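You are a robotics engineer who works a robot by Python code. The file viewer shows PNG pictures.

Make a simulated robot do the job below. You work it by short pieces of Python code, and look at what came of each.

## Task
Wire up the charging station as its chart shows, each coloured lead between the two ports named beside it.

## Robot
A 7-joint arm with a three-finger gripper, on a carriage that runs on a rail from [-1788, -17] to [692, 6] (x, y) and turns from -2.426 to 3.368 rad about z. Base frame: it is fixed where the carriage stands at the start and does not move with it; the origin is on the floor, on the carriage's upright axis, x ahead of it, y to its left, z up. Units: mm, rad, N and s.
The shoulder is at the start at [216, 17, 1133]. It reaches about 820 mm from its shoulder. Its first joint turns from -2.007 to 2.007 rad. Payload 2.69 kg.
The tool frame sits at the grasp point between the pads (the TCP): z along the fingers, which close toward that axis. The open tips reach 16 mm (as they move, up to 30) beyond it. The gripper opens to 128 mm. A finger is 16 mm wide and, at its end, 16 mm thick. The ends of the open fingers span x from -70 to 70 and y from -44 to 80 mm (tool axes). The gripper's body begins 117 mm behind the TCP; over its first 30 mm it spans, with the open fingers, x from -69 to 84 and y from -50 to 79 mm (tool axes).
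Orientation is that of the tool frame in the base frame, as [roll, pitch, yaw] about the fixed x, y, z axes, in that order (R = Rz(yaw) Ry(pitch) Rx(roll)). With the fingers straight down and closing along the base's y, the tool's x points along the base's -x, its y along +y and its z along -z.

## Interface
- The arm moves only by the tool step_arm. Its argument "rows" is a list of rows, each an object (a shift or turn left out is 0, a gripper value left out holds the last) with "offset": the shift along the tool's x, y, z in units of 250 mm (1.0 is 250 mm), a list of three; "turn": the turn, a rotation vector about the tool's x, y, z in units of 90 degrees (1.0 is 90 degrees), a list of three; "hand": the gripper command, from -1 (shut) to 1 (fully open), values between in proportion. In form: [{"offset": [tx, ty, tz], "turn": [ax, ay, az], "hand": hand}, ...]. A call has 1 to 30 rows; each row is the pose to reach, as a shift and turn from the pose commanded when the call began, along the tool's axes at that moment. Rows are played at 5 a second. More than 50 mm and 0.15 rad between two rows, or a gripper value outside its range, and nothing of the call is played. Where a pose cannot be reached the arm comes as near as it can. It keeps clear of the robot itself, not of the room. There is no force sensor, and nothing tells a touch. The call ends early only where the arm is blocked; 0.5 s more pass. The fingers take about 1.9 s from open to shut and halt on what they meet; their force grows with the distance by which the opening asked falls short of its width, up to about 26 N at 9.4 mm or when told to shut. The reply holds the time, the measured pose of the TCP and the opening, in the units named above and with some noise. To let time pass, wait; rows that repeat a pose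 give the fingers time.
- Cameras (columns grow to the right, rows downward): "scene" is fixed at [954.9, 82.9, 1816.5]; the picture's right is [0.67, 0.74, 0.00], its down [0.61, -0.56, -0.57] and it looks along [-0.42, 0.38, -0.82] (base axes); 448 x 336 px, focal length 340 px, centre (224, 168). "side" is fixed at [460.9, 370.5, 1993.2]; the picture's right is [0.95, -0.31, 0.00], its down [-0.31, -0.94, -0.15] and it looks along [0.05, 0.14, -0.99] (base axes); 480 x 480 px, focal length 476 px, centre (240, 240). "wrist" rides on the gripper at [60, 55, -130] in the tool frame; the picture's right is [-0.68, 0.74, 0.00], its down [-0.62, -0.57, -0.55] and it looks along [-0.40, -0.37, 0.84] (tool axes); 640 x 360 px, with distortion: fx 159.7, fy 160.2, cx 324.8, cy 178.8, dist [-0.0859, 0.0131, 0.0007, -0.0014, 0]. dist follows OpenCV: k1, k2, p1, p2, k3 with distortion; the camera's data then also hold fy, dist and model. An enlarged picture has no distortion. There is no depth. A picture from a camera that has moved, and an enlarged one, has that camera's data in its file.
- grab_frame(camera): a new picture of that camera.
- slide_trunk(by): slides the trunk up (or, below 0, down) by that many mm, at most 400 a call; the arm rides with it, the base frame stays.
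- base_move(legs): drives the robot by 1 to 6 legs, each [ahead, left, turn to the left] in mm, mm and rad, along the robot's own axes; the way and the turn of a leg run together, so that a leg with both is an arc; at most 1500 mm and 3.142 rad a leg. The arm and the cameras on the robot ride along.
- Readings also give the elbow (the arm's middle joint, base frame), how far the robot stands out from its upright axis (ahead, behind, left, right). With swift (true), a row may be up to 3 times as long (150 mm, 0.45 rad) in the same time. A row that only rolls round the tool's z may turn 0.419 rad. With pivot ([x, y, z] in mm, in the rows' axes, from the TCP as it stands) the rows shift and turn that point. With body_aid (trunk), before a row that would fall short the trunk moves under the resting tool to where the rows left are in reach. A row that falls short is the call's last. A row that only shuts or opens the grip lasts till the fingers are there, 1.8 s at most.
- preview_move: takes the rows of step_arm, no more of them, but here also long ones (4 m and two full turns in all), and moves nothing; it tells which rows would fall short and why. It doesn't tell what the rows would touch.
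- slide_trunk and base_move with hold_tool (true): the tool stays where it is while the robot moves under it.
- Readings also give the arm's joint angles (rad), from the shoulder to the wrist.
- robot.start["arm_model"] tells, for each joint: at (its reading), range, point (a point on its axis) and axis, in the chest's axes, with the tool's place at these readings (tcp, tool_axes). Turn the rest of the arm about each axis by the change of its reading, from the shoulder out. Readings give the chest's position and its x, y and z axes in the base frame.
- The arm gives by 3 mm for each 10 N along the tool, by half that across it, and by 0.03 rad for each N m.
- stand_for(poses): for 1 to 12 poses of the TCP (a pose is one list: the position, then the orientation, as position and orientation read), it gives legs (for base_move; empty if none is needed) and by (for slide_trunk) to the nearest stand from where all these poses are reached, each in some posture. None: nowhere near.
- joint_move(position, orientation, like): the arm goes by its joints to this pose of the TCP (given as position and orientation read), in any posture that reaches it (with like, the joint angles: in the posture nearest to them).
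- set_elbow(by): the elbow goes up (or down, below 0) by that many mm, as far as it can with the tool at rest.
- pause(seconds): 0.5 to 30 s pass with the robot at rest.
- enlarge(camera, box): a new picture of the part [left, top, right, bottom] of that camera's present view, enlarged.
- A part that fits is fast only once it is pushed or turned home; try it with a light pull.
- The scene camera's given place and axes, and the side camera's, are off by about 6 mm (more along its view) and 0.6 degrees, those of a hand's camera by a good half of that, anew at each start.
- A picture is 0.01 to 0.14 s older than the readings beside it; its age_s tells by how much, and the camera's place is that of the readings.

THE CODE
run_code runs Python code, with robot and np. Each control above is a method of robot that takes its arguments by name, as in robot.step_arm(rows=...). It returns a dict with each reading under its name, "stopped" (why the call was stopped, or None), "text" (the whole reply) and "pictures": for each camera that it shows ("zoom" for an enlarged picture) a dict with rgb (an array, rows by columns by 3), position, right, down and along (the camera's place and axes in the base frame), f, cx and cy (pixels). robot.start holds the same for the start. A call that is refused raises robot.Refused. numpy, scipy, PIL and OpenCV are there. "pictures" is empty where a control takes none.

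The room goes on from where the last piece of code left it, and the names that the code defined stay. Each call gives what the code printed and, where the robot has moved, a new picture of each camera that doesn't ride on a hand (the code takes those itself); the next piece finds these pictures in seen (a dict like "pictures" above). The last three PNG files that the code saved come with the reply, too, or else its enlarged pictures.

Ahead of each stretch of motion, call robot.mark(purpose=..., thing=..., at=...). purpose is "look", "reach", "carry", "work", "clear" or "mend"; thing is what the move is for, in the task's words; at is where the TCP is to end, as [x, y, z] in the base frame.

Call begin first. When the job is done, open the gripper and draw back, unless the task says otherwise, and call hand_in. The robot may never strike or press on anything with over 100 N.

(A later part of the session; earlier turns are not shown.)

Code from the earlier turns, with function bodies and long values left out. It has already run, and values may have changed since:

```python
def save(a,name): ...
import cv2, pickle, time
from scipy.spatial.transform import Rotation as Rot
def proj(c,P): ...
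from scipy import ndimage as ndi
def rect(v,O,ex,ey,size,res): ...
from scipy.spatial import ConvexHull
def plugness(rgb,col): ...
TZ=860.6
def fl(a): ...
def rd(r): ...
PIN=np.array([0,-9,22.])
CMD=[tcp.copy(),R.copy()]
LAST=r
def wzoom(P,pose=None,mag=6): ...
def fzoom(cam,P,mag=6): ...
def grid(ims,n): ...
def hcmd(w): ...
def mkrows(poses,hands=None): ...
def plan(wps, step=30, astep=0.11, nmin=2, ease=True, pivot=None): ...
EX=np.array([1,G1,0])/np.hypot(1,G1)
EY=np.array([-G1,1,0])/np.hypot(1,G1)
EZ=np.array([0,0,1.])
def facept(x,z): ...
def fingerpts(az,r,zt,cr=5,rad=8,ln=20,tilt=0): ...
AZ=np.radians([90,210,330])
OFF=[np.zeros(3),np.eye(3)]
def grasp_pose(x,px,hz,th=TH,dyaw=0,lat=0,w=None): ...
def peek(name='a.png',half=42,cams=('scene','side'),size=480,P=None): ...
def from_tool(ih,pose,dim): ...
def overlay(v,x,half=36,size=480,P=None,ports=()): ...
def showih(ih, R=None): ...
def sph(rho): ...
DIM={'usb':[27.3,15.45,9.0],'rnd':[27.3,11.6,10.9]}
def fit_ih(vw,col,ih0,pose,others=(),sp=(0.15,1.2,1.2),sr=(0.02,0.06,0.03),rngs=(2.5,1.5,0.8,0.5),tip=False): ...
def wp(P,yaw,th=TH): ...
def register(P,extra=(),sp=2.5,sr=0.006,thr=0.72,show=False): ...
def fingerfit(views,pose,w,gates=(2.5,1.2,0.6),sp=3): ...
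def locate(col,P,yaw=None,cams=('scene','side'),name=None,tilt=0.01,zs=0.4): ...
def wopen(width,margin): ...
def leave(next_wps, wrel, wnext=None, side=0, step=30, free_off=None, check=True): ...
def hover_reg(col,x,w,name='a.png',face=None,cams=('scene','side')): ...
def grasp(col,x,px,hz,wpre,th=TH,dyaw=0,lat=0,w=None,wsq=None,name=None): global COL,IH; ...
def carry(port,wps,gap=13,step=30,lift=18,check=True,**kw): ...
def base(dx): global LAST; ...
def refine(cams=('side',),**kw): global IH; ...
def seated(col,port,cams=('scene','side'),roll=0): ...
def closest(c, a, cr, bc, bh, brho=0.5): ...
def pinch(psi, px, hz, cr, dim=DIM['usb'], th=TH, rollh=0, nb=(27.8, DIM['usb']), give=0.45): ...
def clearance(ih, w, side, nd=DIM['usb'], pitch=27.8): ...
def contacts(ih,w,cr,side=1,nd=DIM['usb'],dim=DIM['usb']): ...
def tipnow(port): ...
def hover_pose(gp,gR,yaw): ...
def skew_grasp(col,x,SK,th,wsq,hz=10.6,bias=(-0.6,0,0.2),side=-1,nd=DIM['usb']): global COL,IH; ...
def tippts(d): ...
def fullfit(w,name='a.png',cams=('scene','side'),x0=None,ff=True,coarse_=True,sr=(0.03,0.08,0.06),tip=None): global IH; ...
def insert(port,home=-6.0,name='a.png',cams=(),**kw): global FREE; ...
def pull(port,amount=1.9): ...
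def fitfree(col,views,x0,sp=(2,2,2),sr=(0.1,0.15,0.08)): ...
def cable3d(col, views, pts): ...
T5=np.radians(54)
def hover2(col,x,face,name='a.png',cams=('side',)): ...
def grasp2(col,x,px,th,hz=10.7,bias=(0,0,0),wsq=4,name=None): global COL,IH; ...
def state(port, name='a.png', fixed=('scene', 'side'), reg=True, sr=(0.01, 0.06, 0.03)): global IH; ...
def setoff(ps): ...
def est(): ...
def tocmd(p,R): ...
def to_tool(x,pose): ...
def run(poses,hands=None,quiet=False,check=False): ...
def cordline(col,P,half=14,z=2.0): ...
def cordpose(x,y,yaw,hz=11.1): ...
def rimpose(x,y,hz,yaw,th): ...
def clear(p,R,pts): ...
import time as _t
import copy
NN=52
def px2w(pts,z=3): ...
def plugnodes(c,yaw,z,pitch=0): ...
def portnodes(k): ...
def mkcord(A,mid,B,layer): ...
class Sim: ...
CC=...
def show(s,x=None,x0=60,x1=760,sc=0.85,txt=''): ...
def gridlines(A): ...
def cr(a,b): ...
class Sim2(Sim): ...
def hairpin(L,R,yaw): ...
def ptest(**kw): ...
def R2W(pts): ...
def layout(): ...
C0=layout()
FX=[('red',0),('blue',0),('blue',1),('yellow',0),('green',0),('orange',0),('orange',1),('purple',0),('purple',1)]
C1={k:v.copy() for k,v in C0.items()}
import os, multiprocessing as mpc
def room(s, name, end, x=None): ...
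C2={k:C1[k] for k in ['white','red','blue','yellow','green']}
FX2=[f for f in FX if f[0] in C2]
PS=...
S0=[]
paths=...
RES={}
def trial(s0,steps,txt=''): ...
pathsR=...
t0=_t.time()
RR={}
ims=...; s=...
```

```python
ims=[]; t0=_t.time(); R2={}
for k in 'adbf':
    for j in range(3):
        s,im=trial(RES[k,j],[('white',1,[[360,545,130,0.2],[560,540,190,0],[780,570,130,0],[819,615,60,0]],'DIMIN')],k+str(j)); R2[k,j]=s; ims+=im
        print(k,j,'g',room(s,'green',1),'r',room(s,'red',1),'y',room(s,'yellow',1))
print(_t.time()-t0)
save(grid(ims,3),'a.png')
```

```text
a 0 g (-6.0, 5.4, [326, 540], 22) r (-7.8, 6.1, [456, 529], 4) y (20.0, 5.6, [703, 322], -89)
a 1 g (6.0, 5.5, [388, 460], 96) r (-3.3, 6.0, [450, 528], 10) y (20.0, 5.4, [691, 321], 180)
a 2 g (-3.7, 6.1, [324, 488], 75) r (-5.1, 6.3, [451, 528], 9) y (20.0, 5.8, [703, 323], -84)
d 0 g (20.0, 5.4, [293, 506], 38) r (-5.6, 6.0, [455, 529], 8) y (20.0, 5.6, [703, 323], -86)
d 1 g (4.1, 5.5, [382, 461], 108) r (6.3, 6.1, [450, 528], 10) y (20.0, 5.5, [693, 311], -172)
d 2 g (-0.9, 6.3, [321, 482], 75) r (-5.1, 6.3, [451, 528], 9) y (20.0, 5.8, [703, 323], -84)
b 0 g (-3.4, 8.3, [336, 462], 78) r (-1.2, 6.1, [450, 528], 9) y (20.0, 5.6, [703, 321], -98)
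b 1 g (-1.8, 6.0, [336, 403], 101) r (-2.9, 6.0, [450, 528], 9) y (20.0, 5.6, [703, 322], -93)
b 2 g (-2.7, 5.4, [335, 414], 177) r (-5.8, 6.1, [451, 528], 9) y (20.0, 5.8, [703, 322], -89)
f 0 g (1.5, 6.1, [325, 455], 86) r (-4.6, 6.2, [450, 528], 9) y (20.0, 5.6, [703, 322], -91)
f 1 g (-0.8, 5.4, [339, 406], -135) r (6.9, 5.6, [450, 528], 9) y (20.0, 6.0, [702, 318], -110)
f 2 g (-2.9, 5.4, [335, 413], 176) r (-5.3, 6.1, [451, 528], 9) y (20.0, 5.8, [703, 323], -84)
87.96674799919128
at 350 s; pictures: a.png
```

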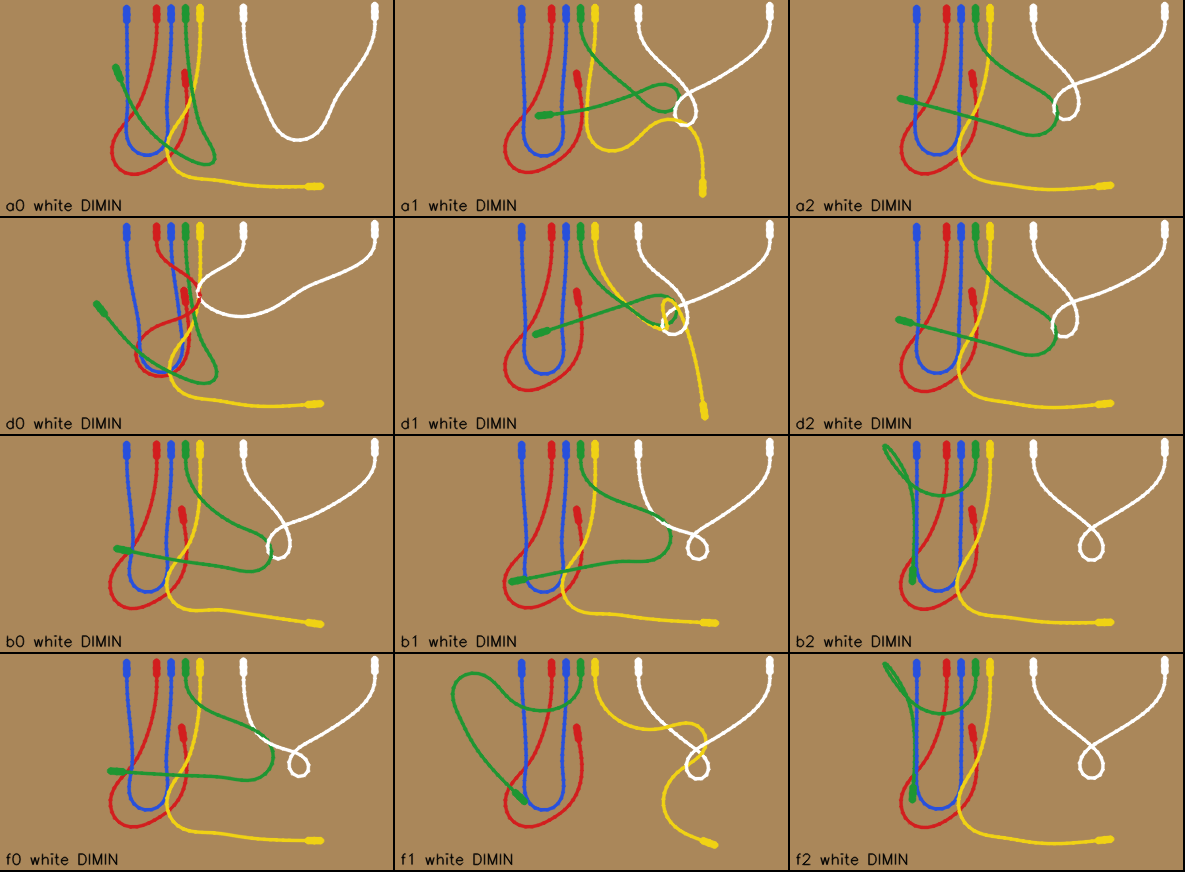

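```python
def zshow(s,txt=''):
    x=s.x; x0,x1,y1,sc=230,530,620,1.3; im=np.full((int(260*sc),int((x1-x0)*sc),3),(170,135,90),np.uint8); T=lambda p:(int((p[0]-x0)*sc*16),int((y1-p[1])*sc*16))
    sg=[i for i in range(len(x)) if i%NN!=NN-1]
    for i in sorted(sg,key=lambda i:x[i,2]+x[i+1,2]): cv2.line(im,T(x[i]),T(x[i+1]),CC[s.names[i//NN]],int(round((11 if min(s.r[i],s.r[i+1])>5 else 4)*sc)),cv2.LINE_AA,4)
    cv2.putText(im,txt,(5,im.shape[0]-8),0,0.5,(0,0,0),1,cv2.LINE_AA); im[:,-2:]=0; im[-2:]=0; return im
ims=[]; t0=_t.time(); R3={}
for k in 'ab':
    for j in range(3):
        s,im=trial(RES[k,j],[('green',1,[[285,520,100,0.1],[265,600,70,0]],'EDGER')]); R3[k,j]=s; ims.append(zshow(s,'L %s%d, green'%(k,j)))
        print(k,j,'wR',room(s,'white',1),'r',room(s,'red',1))
        s,im=trial(s,[('white',1,[[360,545,130,0.2],[560,540,190,0],[780,570,130,0],[819,615,60,0]],'DIMIN')]); ims.append(zshow(s,'then R')); R3[k,j,2]=s
        print('    then r',room(s,'red',1))
save(grid(ims,4),'a.png'); ims=[]
for j in range(3):
    s,im=trial(S0[j],[('green',1,[[290,520,100,0],[270,600,70,0]],'EDGER')]); R3['g',j]=s; ims.append(zshow(s,'green first'))
    print('g',j,'wL',room(s,'white',0),'wR',room(s,'white',1),'r',room(s,'red',1))
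    s,im=trial(s,[('white',1,[[360,550,110,-.1],[480,570,130,0],[566,612,60,0]],'S7')]); ims.append(zshow(s,'R to S7'))
    print('    wL',room(s,'white',0),'r',room(s,'red',1))
    s,im=trial(s,[('white',0,[[320,545,130,0.2],[560,540,190,0],[780,570,130,0],[819,615,60,0]],'DIMIN')]); ims.append(zshow(s,'L to DIMIN'))
    print('    r',room(s,'red',1))
save(grid(ims,3),'b.png'); print(_t.time()-t0)
```

```text
a 0 wR (-6.8, 5.4, [326, 541], 23) r (-5.8, 6.1, [456, 529], 4)
    then r (-6.4, 6.0, [456, 529], 4)
a 1 wR (-6.9, 5.4, [330, 543], 22) r (-6.2, 5.9, [450, 528], 10)
    then r (8.4, 6.0, [450, 528], 10)
a 2 wR (-8.1, 5.5, [328, 546], 8) r (-8.7, 6.2, [451, 528], 9)
    then r (-5.0, 6.3, [451, 528], 9)
b 0 wR (-5.9, 5.4, [325, 551], 21) r (-3.5, 6.0, [450, 528], 9)
    then r (-7.8, 6.2, [450, 528], 9)
b 1 wR (-4.5, 6.2, [335, 546], 69) r (-6.5, 6.2, [451, 528], 9)
    then r (-8.9, 6.0, [451, 531], 6)
b 2 wR (-6.5, 5.4, [330, 543], 17) r (-5.6, 6.1, [451, 528], 9)
    then r (-5.2, 6.2, [451, 528], 8)
g 0 wL (-6.8, 5.7, [288, 550], -9) wR (-10.3, 6.3, [331, 542], -10) r (-2.4, 6.0, [451, 528], 9)
    wL (-8.2, 5.6, [292, 550], -38) r (-5.5, 6.2, [451, 528], 9)
    r (-4.4, 6.3, [450, 528], 9)
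g 1 wL (-8.6, 5.6, [288, 550], -9) wR (-10.9, 5.7, [331, 542], -11) r (-4.6, 5.9, [451, 528], 9)
    wL (-6.4, 5.7, [277, 572], -15) r (-4.3, 6.0, [451, 528], 9)
    r (-3.6, 6.1, [451, 528], 9)
g 2 wL (-6.4, 5.9, [288, 550], -8) wR (-10.9, 6.0, [331, 542], -11) r (-5.2, 6.1, [451, 528], 9)
    wL (5.6, 5.8, [253, 592], -6) r (-2.1, 6.2, [451, 528], 9)
    r (-3.4, 6.2, [451, 528], 8)
143.5738091468811
at 350 s; pictures: a.png, b.png
```

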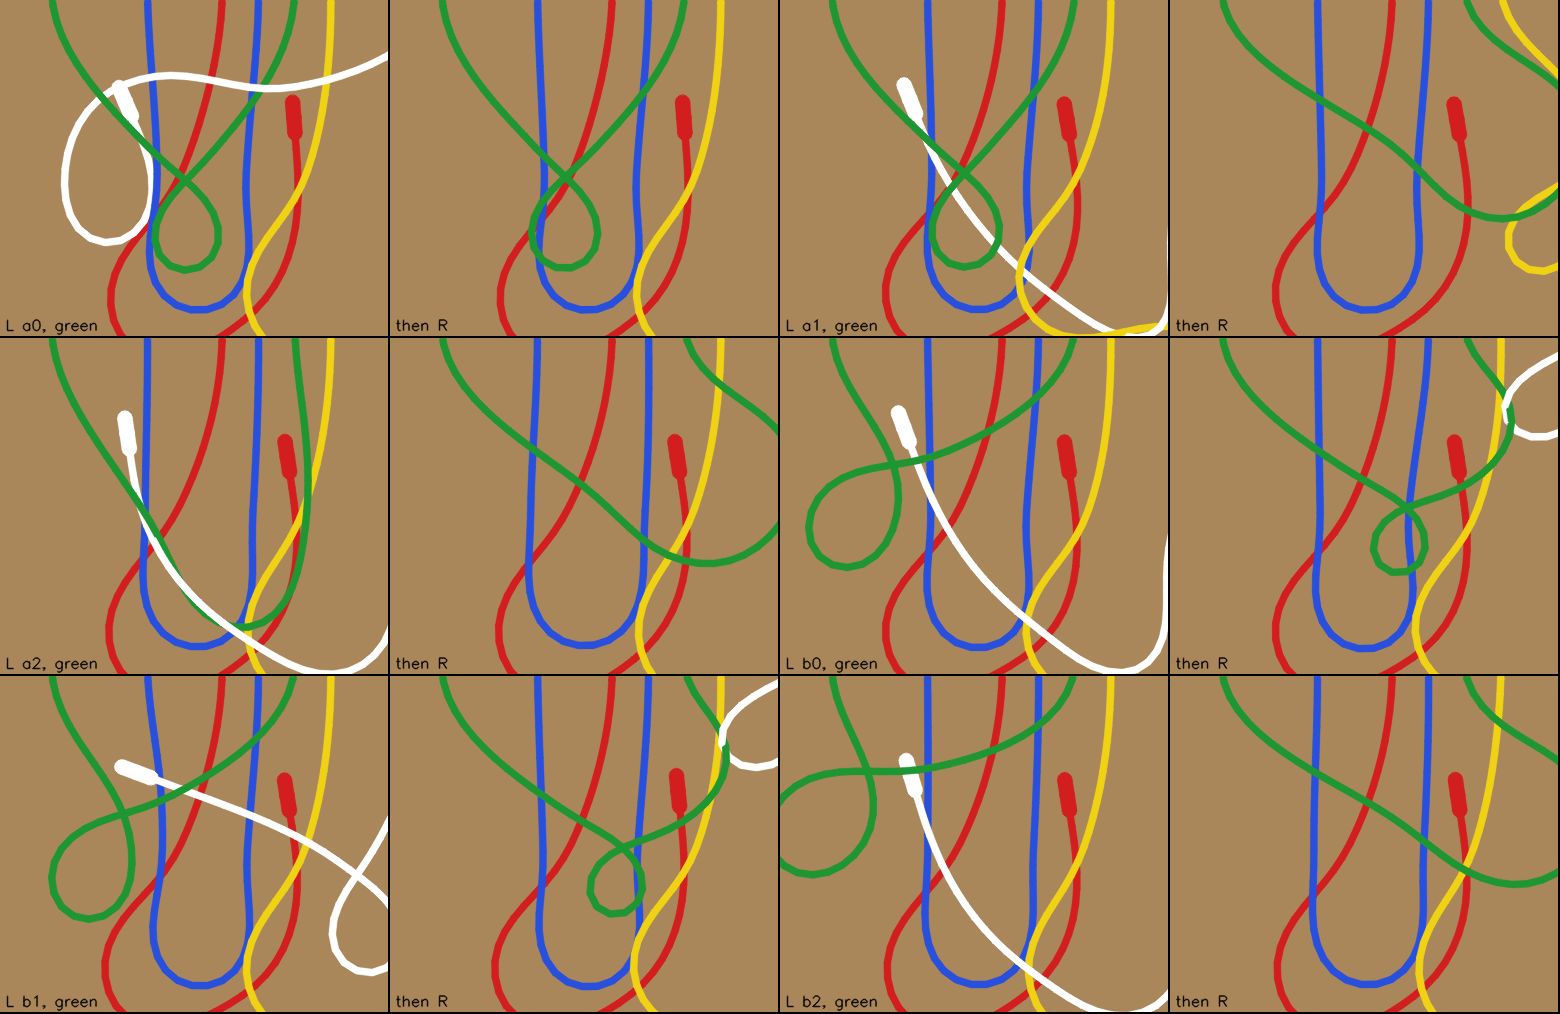

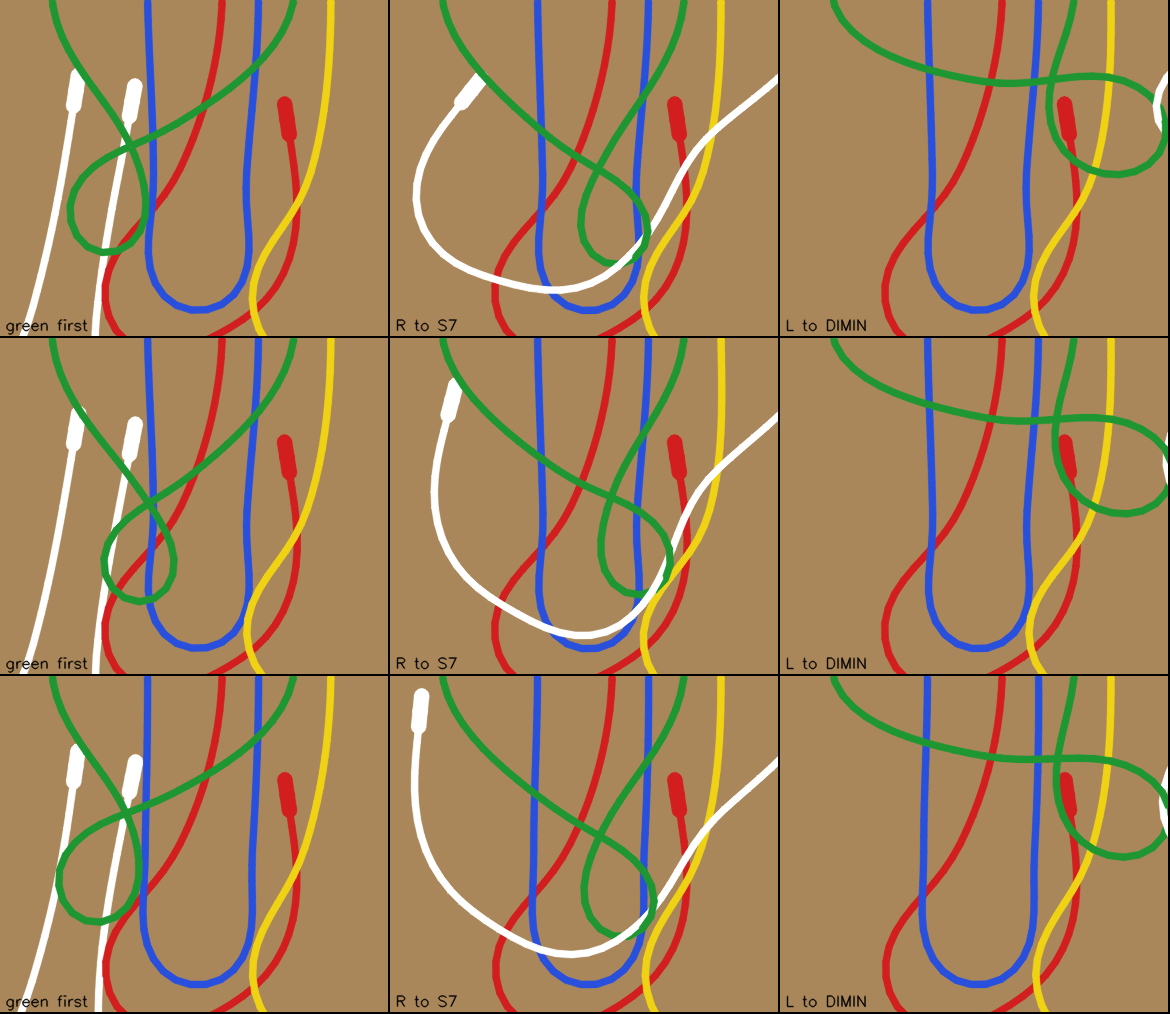

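```python
def zshow(s,txt='',x0=170,x1=560,y1=640,hh=300,sc=1.0):
    x=s.x; im=np.full((int(hh*sc),int((x1-x0)*sc),3),(170,135,90),np.uint8); T=lambda p:(int((p[0]-x0)*sc*16),int((y1-p[1])*sc*16))
    sg=[i for i in range(len(x)) if i%NN!=NN-1]
    for i in sorted(sg,key=lambda i:x[i,2]+x[i+1,2]): cv2.line(im,T(x[i]),T(x[i+1]),CC[s.names[i//NN]],int(round((11 if min(s.r[i],s.r[i+1])>5 else 4)*sc)),cv2.LINE_AA,4)
    cv2.putText(im,txt,(5,im.shape[0]-8),0,0.5,(0,0,0),1,cv2.LINE_AA); im[:,-2:]=0; im[-2:]=0; return im
ims=[]; t0=_t.time(); RED=('red',1,[[430,530,110,0.1],[280,550,150,0.1],[195,610,60,0]],'TRIMMER')
for j in range(3):
    s,im=trial(S0[j],[RED]); ims.append(zshow(s,'red first')); R3['r',j]=s
    s,im=trial(R3['g',j],[RED]); ims.append(zshow(s,'green, red')); R3['gr',j]=s
    s,im=trial(s,[('white',1,[[360,550,110,-.1],[480,570,130,0],[566,612,60,0]],'S7')]); ims.append(zshow(s,'R to S7'))
    s,im=trial(s,[('white',0,[[320,545,130,0.2],[560,540,190,0],[780,570,130,0],[819,615,60,0]],'DIMIN')]); ims.append(zshow(s,'L to DIMIN'))
save(grid(ims,4),'a.png'); print(_t.time()-t0)
```

```text
84.10188364982605
at 350 s; pictures: a.png
```

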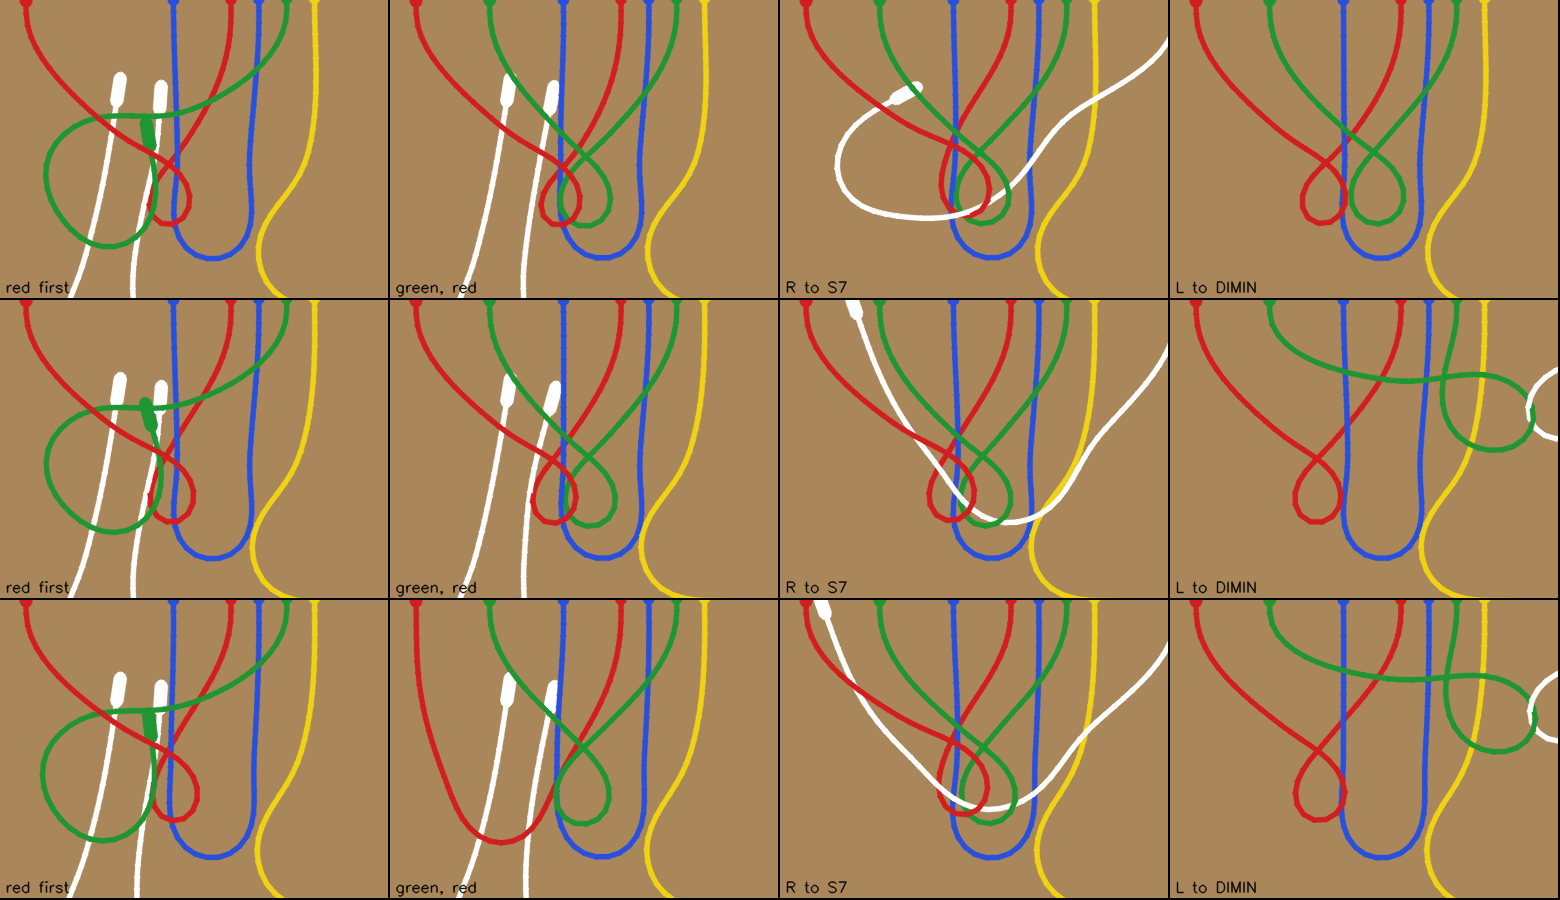

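```python
xW=locate('white',np.array([331,541,866]),yaw=-0.18,cams=('side',),name='a.png',zs=0.05)
v=fzoom('side',[330,530,TZ+6],6); A=rect(v,[280,580,TZ+7],[1,0,0],[0,-1,0],(100,100),0.125); A=np.ascontiguousarray(A.astype(np.uint8))
def T_(p): return (int((p[0]-280)/.125),int((580-p[1])/.125))
gp,gR=grasp_pose(xW,-12.7,10.7,T5,w=10.6); hp,hR=hover_pose(gp,gR,0)
for az in AZ:
    F=fingerpts(az,10+8,30,3,8,ln=30)@gR.T+gp; hh=F[ConvexHull(F[:,:2]).vertices]; cv2.polylines(A,[np.array([T_(p) for p in hh])],True,(0,255,255),1); lo=F[F[:,2].argmin()]; cv2.circle(A,T_(lo),4,(255,0,0),-1); print(lo-[0,0,TZ])
save(A,'b.png')
wps=[wp([470,570,TZ+75],-0.05,T5),wp([365,535,TZ+62],-0.15,T5),tocmd(hp,hR)]
ps=plan([(CMD[0]+EZ*36-EY*24,CMD[1])]+wps+[tocmd(gp-EX*8,gR)],step=30)
print(robot.preview_move(rows=mkrows(ps[:30]))['text'])
```

```text
white at [333.15 541.1  866.05] ypr [-0.21 -0.02 -0.6 ] fit 0.07 [83]
[333.16 545.07  21.53]
[348.69 529.14  -0.32]
[317.51 529.26  -0.32]
every row is in reach
at 354 s; pictures: scene, side, a.png, b.png
```

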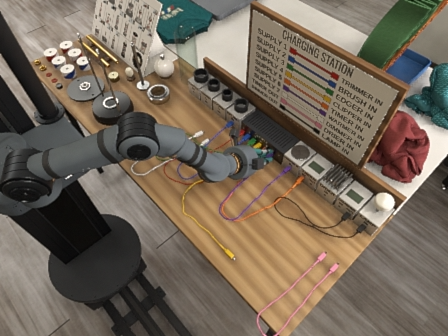

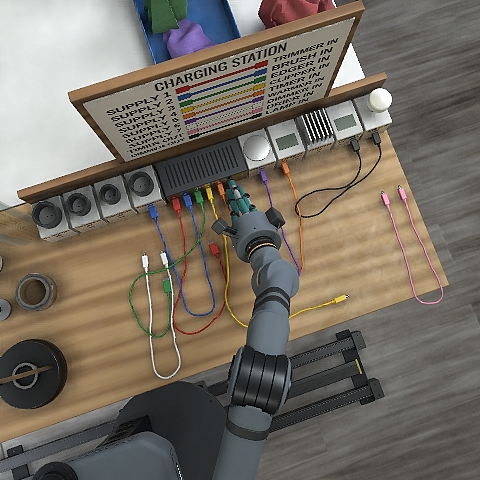

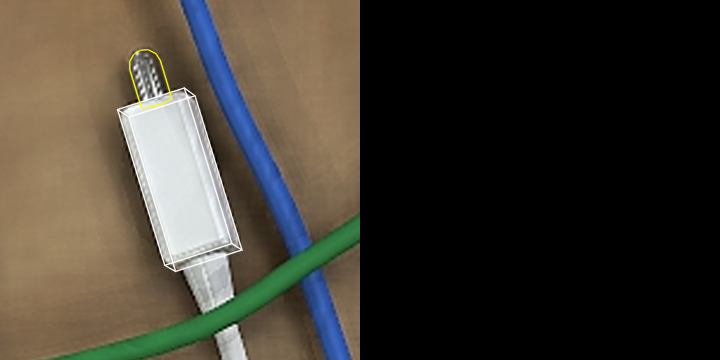

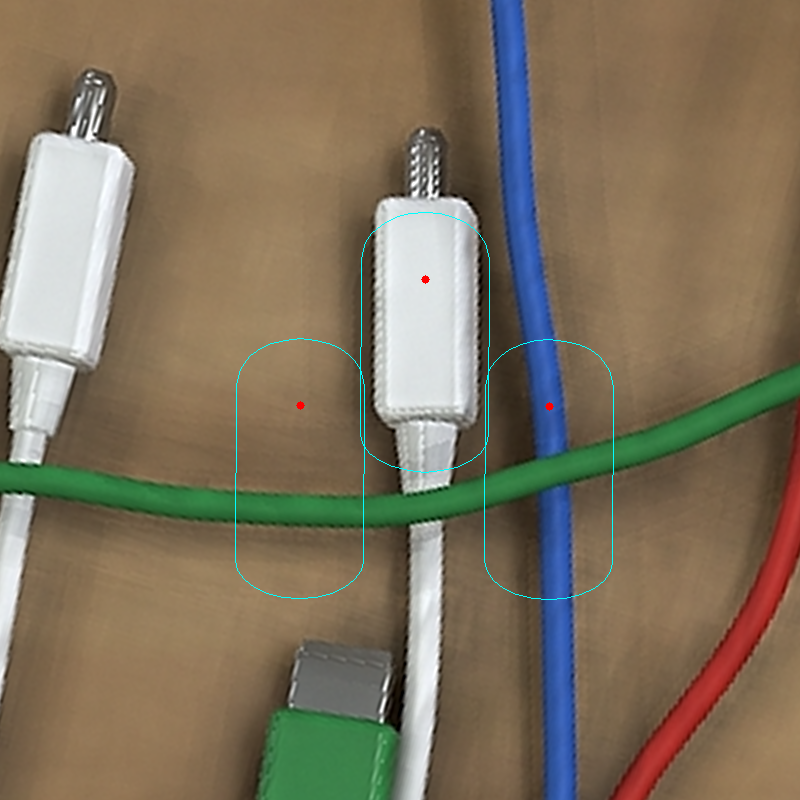

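```python
def topview(x0,y1,w,h,res,mag=3,z=4,step=50):
    v=fzoom('side',[x0+w/2,y1-h/2,TZ+z],mag); A=np.ascontiguousarray(rect(v,[x0,y1,TZ+z],[1,0,0],[0,-1,0],(w,h),res).astype(np.uint8))
    for x in range((int(x0)//step+1)*step,int(x0+w),step):
        for y in range((int(y1-h)//step+1)*step,int(y1),step): cv2.drawMarker(A,(int((x-x0)/res),int((y1-y)/res)),(0,255,255),cv2.MARKER_CROSS,7,1)
        cv2.putText(A,str(x),(int((x-x0)/res)-14,A.shape[0]-5),0,0.5,(0,255,255),1)
    for y in range((int(y1-h)//step+1)*step,int(y1),step): cv2.putText(A,str(y),(2,int((y1-y)/res)+5),0,0.5,(0,255,255),1)
    return A
save(topview(190,660,330,400,1/3,mag=2.1),'a.png')
v=fzoom('scene',[320,520,TZ+3],6); save(cv2.resize(v['rgb'],(896,672),interpolation=cv2.INTER_CUBIC),'b.png')
r_=robot.grab_frame(camera='wrist'); save(cv2.resize(r_['pictures']['wrist']['rgb'],(1280,720),interpolation=cv2.INTER_CUBIC),'c.png')
```

```text
at 358 s; pictures: a.png, b.png, c.png
```

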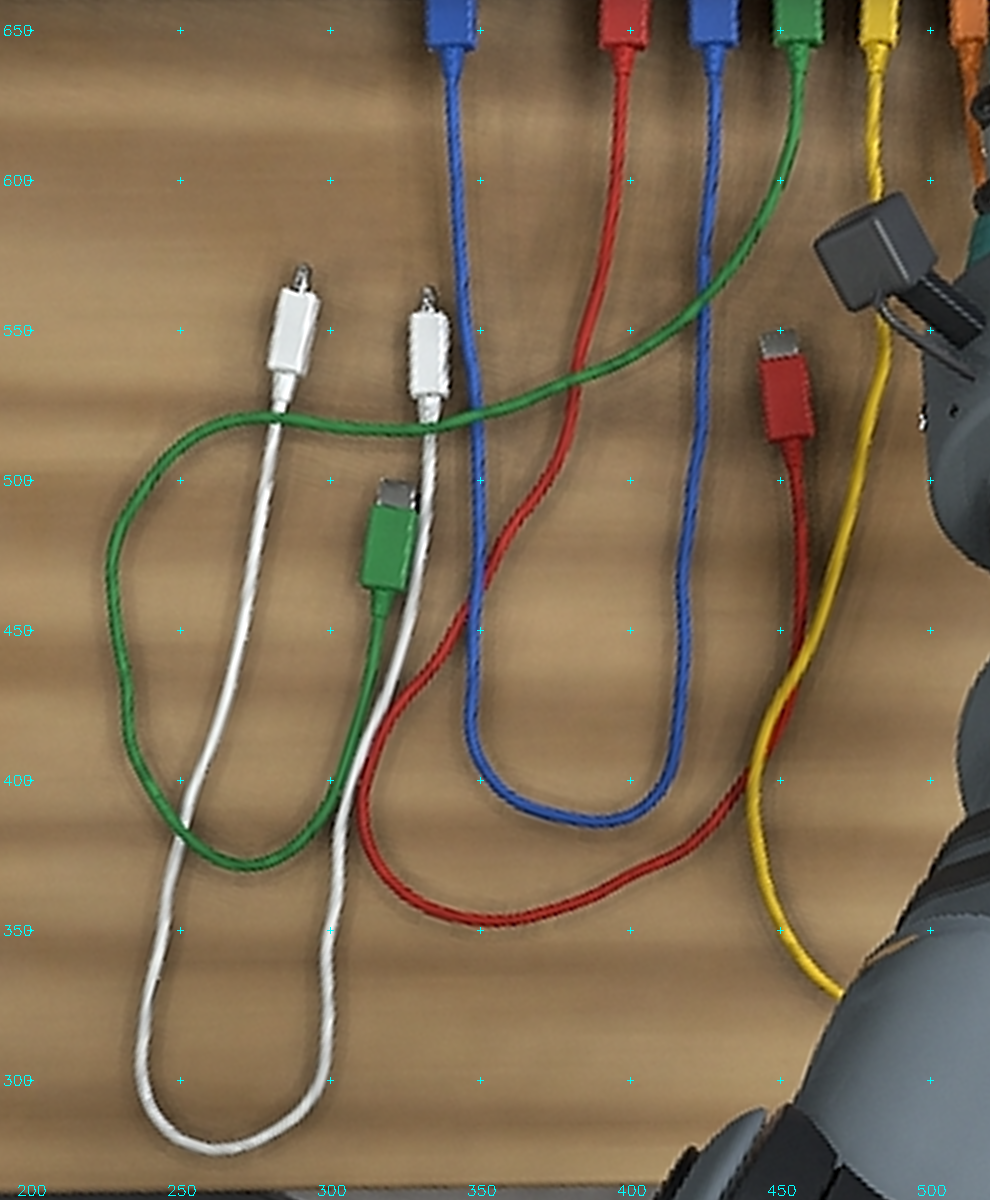

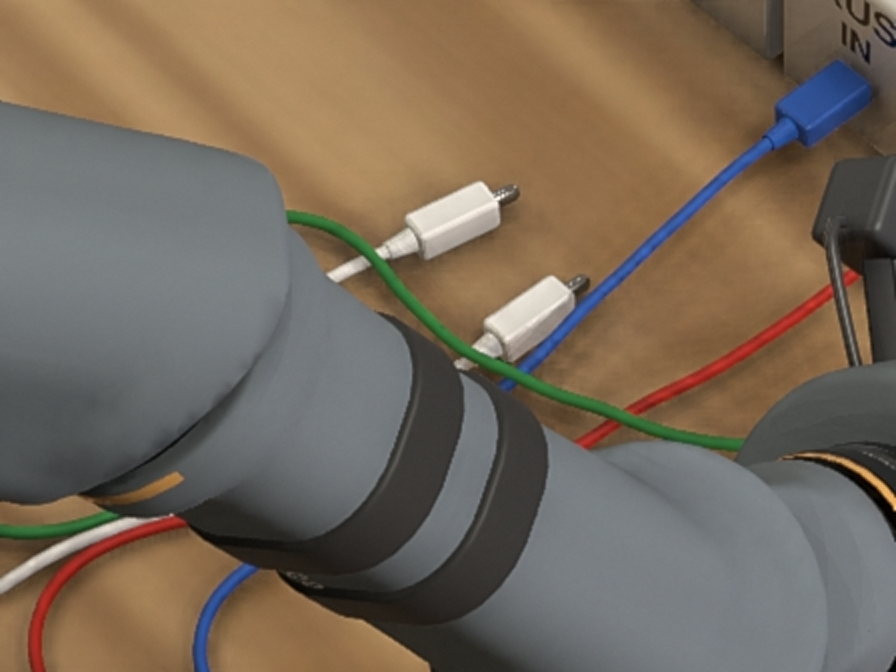

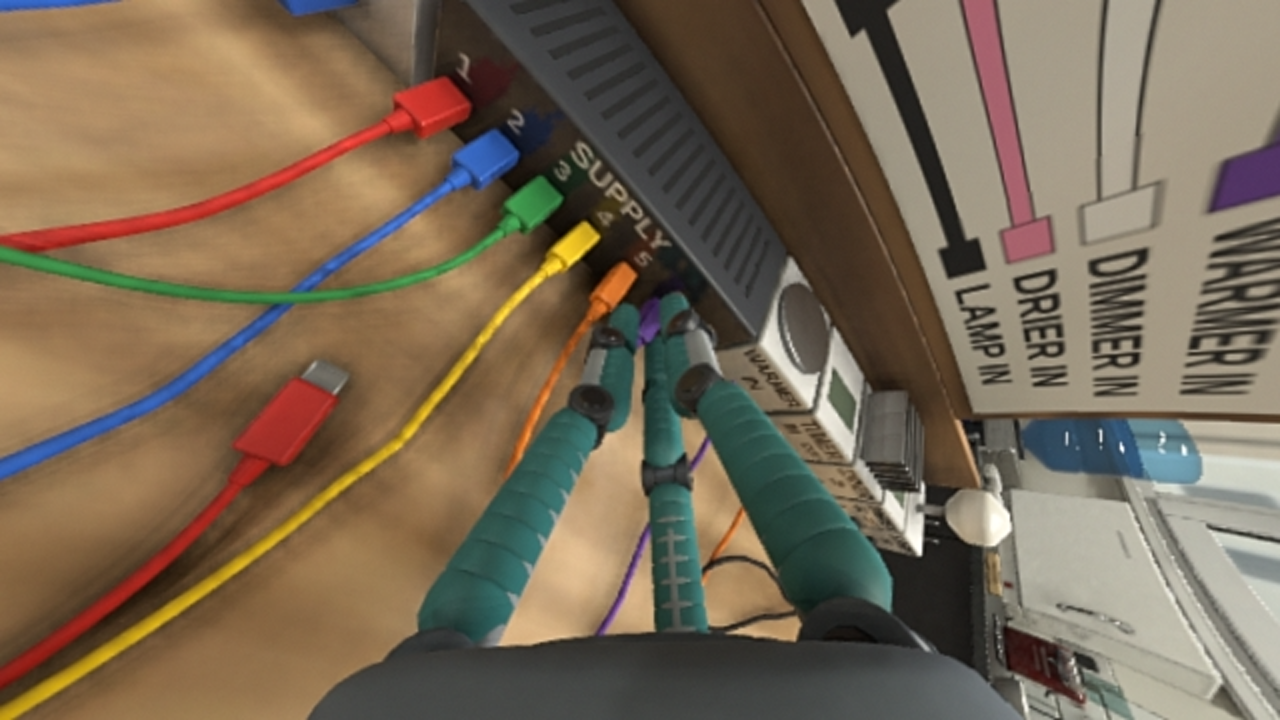

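```python
vs=[fzoom('side',[340,545,TZ+8],6),fzoom('scene',[340,545,TZ+8],6)]
def cordpt(col,vs,P,dirn):
    # 3D point of a cord near P, crossing it along dirn
    P=np.array(P,float); d=np.array(dirn,float); u=np.arange(-9,9,0.1); Q=P+u[:,None]*d
    f=plugness(vs[0]['rgb'],col); uv=proj(vs[0],Q); s=ndi.map_coordinates(f,[uv[:,1]-.5,uv[:,0]-.5],order=1)>0.55
    if not s.any(): return None
    P=Q[s].mean(0); r=P-vs[0]['C']; zs=np.arange(TZ,TZ+32,0.2); Q=vs[0]['C']+r[None]*((zs-vs[0]['C'][2])/r[2])[:,None]
    f=plugness(vs[1]['rgb'],col); uv=proj(vs[1],Q); s=ndi.map_coordinates(f,[uv[:,1]-.5,uv[:,0]-.5],order=1)>0.55
    return (Q[s].mean(0)-[0,0,TZ]).round(1) if s.any() else None
for y in (590,580,570,560,550,540,530): print('blue',cordpt('blue',vs,[346,y,TZ+10],[1,0,0]))
for x in (290,305,317,330,340,350,365): print('green',cordpt('green',vs,[x,520,TZ+10],[0,1,0]))
xW=locate('white',np.array([333,541,866]),yaw=0.0,name='a.png')
xL=locate('white',np.array([288,549,866]),yaw=-0.18)
```

```text
blue [344.2 588.1  19.4]
blue [344.5 578.6  17.6]
blue [345.  569.   15.3]
blue [345.2 559.4  13.6]
blue [345.9 549.7  12.1]
blue [347.3 539.9  10.5]
blue [348.7 530.    9.7]
green [289.9 519.1   9.1]
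green [305.2 516.4  11.6]
green [317.2 515.7  11.6]
green [330.2 515.7  11.7]
green [340.2 517.6  11.7]
green [350.3 520.4  13.1]
green [365.3 524.9  13.2]
white at [333.17 541.25 865.85] ypr [-0.07  0.04 -0.54] fit 0.08 [76, 83]
white at [287.92 548.87 865.96] ypr [-10.5    0.08  -0.29] fit 0.07 [84, 84]
at 363 s; pictures: a.png
```

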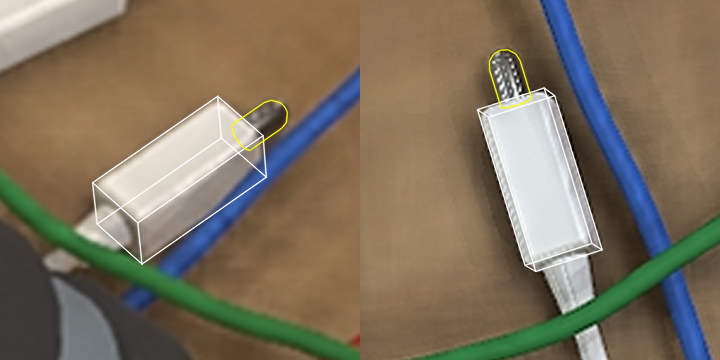

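```python
gp,gR=grasp_pose(xW,-12.7,10.7,T5,w=10.6)
robot.mark(purpose='reach',thing='white lead, plug for SUPPLY 7',at=fl(gp))
OFF[0]=np.array([2.0,-2.0,-1.0]); OFF[1]=Rot.from_rotvec([0,-0.001,0.005]).as_matrix()
wps=[wp([455,585,TZ+72],0.0,T5),wp([345,566,TZ+56],0,T5),wp([319,562,TZ+35],0,T5)]
r=leave(wps,17.6,20.5,side=0.8,step=30)
time.sleep(0.4); print('reading-CMD',rd(r)[0]-CMD[0])
register(facept(330,886),sp=3); e=est(); fv=[fzoom(c,e[0]+e[1]@[0,0,20]) for c in ('scene','side')]
y,m=fingerfit(fv,e,LAST['grip_width'],sp=0.7); setoff([e[0]+y,e[1]]); print('fingers',y,m,'PIN at',est()[0]+est()[1]@PIN-[0,0,TZ])
e=est(); vw=wzoom(xW[:3],e)
save(grid([overlay(v,xW,45,480,P=xW[:3]) for v in [vw]+fv],3),'a.png')
seated('purple','S6'); seated('purple','WARMER');
```

```text
t 366.0 err [-0.8  -1.49 -0.71] mrad [ 0. -7. -1.] w 20.4 q [0.253, -1.799, 0.948, 1.866, 0.169, -0.716, 1.756]
reading-CMD [-0.8  -1.49 -0.71]
Traceback (most recent call last):
  File "code28", line 17, in register
    for v in vs: ob+=facematch(dict(v,**wcam(e)),6 if it==0 else 2.4,thr)
                     ~~~~~~~~~^^^^^^^^^^^^^^^^^^^^^^^^^^^^^^^^^^^^^^^^^^^
  File "code21", line 24, in facematch
    B=ffeat(frect(v,P,w+2*search,h+2*search)); c=cv2.matchTemplate(B,TPL[n],cv2.TM_CCOEFF_NORMED); j,i=np.unravel_index(c.argmax(),c.shape)
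            ~~~~~^^^^^^^^^^^^^^^^^^^^^^^^^^^
  File "code21", line 14, in frect
    def frect(v,P,w,h): return rect(v,P-EX*w/2+EZ*h/2,EX,-EZ,(w+1e-6,h+1e-6),RES)
                               ~~~~^^^^^^^^^^^^^^^^^^^^^^^^^^^^^^^^^^^^^^^^^^^^^^
  File "code7", line 33, in rect
    w,h=int(size[0]/res),int(size[1]/res)
            ~~~~~~~^~~~
TypeError: unsupported operand type(s) for /: 'float' and 'dict'
at 366 s; pictures: scene, side, 773_zoom.png, 774_zoom.png
```

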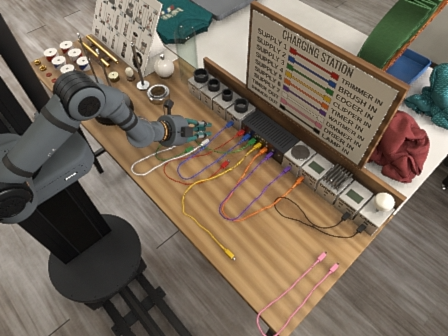

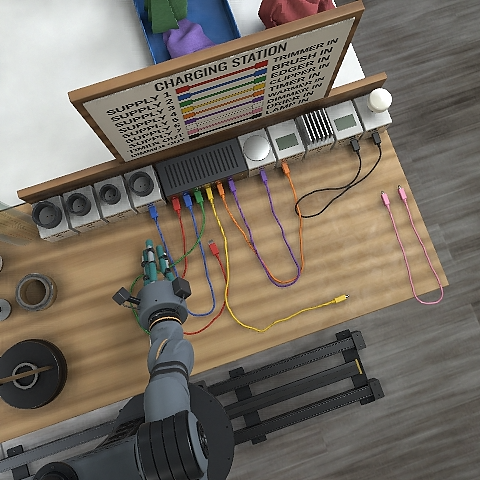

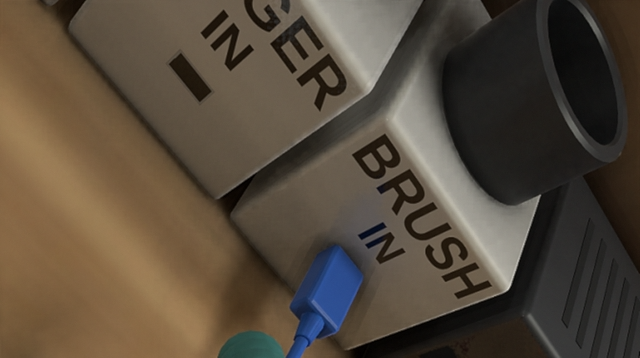

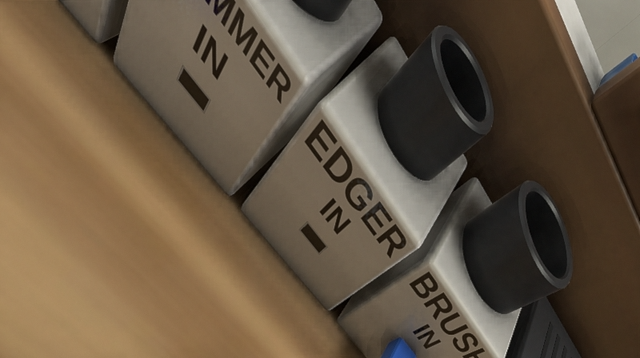

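```python
import linecache, re, types
src=''.join(linecache.getlines('code21')); print([l for l in src.splitlines() if 'RES=' in l])
mine='RES show cr room trial layout K0 LS NN CC C0 C1 C2 FX FX2 PS S0 RR R2 R3 RED A B v0 v1 cp pm W L P f_ s a b c e_ an T_ clear ch q vs v x2 xP yw t g d r F hh lo a0 t0 k j w im ims paths e y m fv vw p R ps wps mp mu EI kw o txt st'.split()
import dis
def gl(code):
    out={i.argval for i in dis.get_instructions(code) if i.opname=='LOAD_GLOBAL'}
    for c_ in code.co_consts:
        if isinstance(c_,types.CodeType): out|=gl(c_)
    return out
for n_,f__ in list(globals().items()):
    if isinstance(f__,types.FunctionType) and re.match(r'code(\d+)$',f__.__code__.co_filename) and int(f__.__code__.co_filename[4:])<=96:
        u_=gl(f__.__code__)&set(mine)
        if u_: print(n_,f__.__code__.co_filename,u_)
print(topview.__code__.co_filename, clear.__code__.co_filename)
```

```text
['RES=0.2']
frect code21 {'RES'}
facematch code21 {'RES'}
code126 code100
at 366 s; pictures: none, as the robot has not moved
```

```python
RESW=RES; RES=0.2
for n_,f__ in list(globals().items()):
    if isinstance(f__,types.FunctionType) and re.match(r'code(\d+)$',f__.__code__.co_filename) and 96<int(f__.__code__.co_filename[4:])<100: print(n_,gl(f__.__code__)&set(mine))
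register(facept(330,886),sp=3); e=est(); fv=[fzoom(c,e[0]+e[1]@[0,0,20]) for c in ('scene','side')]
y,m=fingerfit(fv,e,LAST['grip_width'],sp=0.7); setoff([e[0]+y,e[1]]); print('fingers',y,m,'PIN at',est()[0]+est()[1]@PIN-[0,0,TZ])
e=est(); vw=wzoom(xW[:3],e)
save(grid([overlay(v,xW,45,480,P=xW[:3]) for v in [vw]+fv],3),'a.png')
seated('purple','S6'); seated('purple','WARMER');
```

```text
reg 13 of 13 shift [-2.15 -0.86  1.45] OFF [-0.15 -2.86  0.45] [-1. -2.  4.] med 0.11 sd [0.49 0.29 0.61]
fingers [-0.72  0.   -0.06] [96, 154] PIN at [316.16 561.14  36.38]
S6 purple front: side -0.06 up -0.39 gap -1.00 ypr [-0.61  1.    2.57] fit 0.10 [82, 75]
WARMER purple front: side -0.10 up -0.80 gap 0.05 ypr [-2.18  1.11  3.5 ] fit 0.09 [91, 91]
at 366 s; pictures: a.png
```

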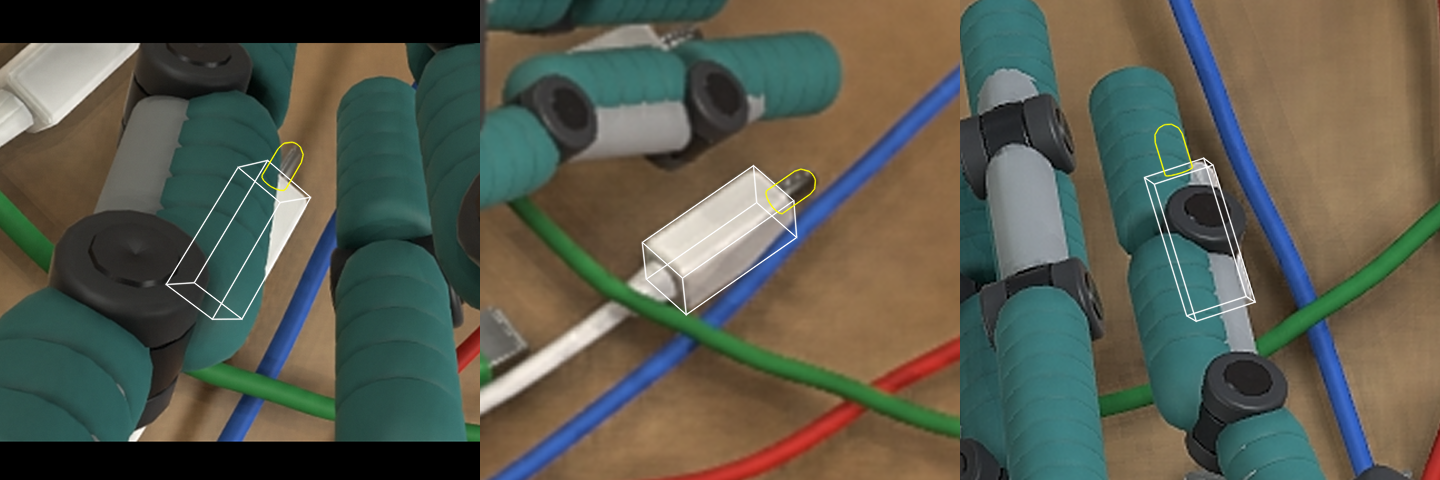

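```python
OFF[0]=OFF[0]+[-0.8,0,0]
pts=[(318.5,562,28),(319.5,562,21.5),(322,561.5,20.3),(327.5,561,19.8),(332.3,560,18),(333.5,557.5,14.5),(333.5,552,12.8),(333.4,544,12.4),(333.3,536,12.3),(333.2,531,12.2),(333.2,528.8,12.2)]
r=run([wp([x_,y_,TZ+z_],0,T5) for x_,y_,z_ in pts]); time.sleep(0.4)
x2=hover2('white',xW,facept(330,886),name='a.png',cams=('scene','side'))
e=est(); print('PIN at',e[0]+e[1]@PIN-[0,0,TZ]); vs=peek('b.png',half=40)
```

```text
t 368.5 err [-0.97  0.16 -1.32] mrad [-0. -6.  1.] w 20.4 q [0.344, -1.824, 1.004, 1.923, 0.127, -0.848, 1.813]
reg 11 of 11 shift [ 1.54  0.8  -0.41] OFF [-0.13 -2.05 -0.02] [-3. -2.  7.] med 0.08 sd [0.75 0.45 0.83]
fingers [-1.09  0.57 -1.06] [82, 152]
white at [333.16 540.92 865.95] ypr [ 0.01 -1.   -0.75] fit 0.07 [62, 40, 27]
PIN at [333.61 530.13  10.7 ]
at 369 s; pictures: scene, side, a.png, b.png
```

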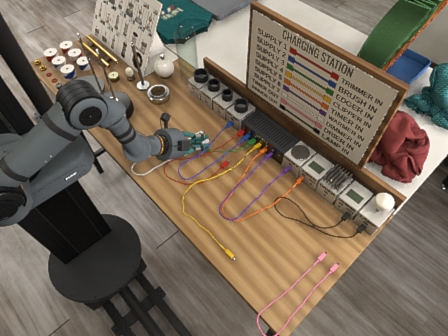

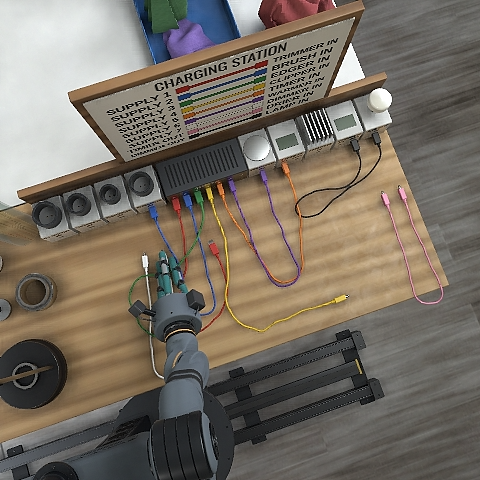

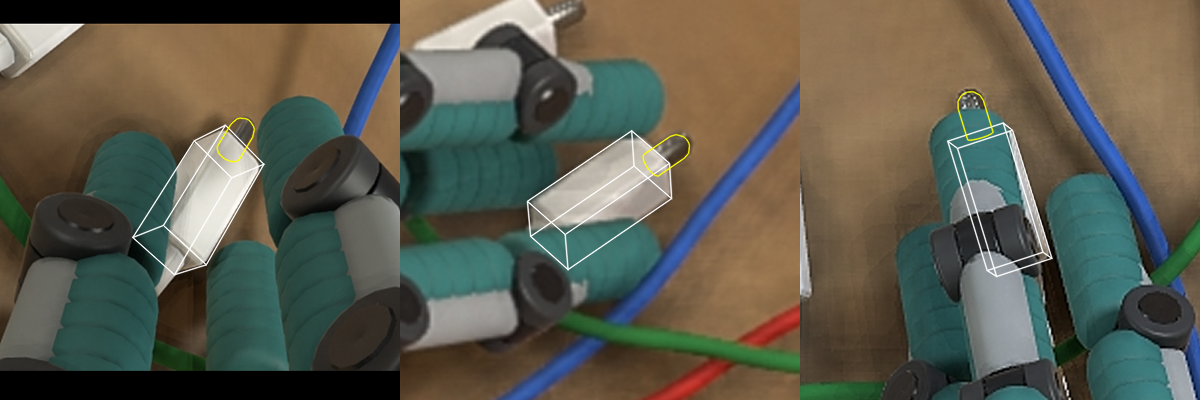

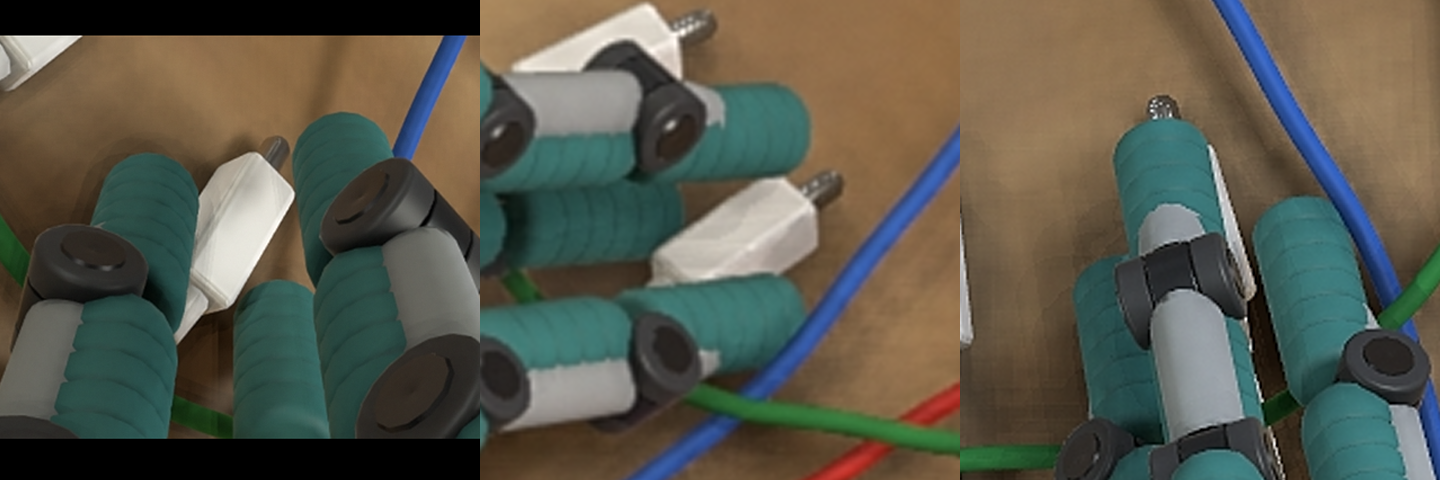

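```python
p=CMD[0]+np.array([-0.3,-1.9,-0.7]); R=CMD[1].copy()
r=run([(p,R),(p,R),(p,R)],[None,hcmd(4),hcmd(4)]); time.sleep(0.3)
COL='white'; x=x2.copy(); x[4:6]=0; d=DIM['rnd']
e=est(); IH=to_tool(x,e); IH=(np.array([0,IH[0][1],IH[0][2]]),IH[1]); vw=wzoom(e[0]+e[1]@IH[0],e)
IH,er,m=fit_ih(vw,COL,IH,e,sp=(0.05,1.2,1.2),sr=(0.01,0.06,0.03)); print(showih(IH),'fit %.2f'%er,m)
print(clearance(IH,14.5,-1,nd=DIM['rnd']))
save(grid([overlay(v,from_tool(IH,e,d),34,440) for v in [vw,fzoom('scene',x[:3]),fzoom('side',x[:3])]],3),'a.png')
```

```text
t 374.0 err [-0.17  0.56 -1.92] mrad [ 1. -5.  1.] w 14.4 q [0.347, -1.827, 1.005, 1.927, 0.127, -0.853, 1.813]
inhand rel PIN [ 0.01 12.29 -1.65] ypr [-0.78  7.38  0.19] fit 0.05 [34]
(np.float64(0.88), np.float64(1.66))
at 375 s; pictures: scene, side, a.png
```

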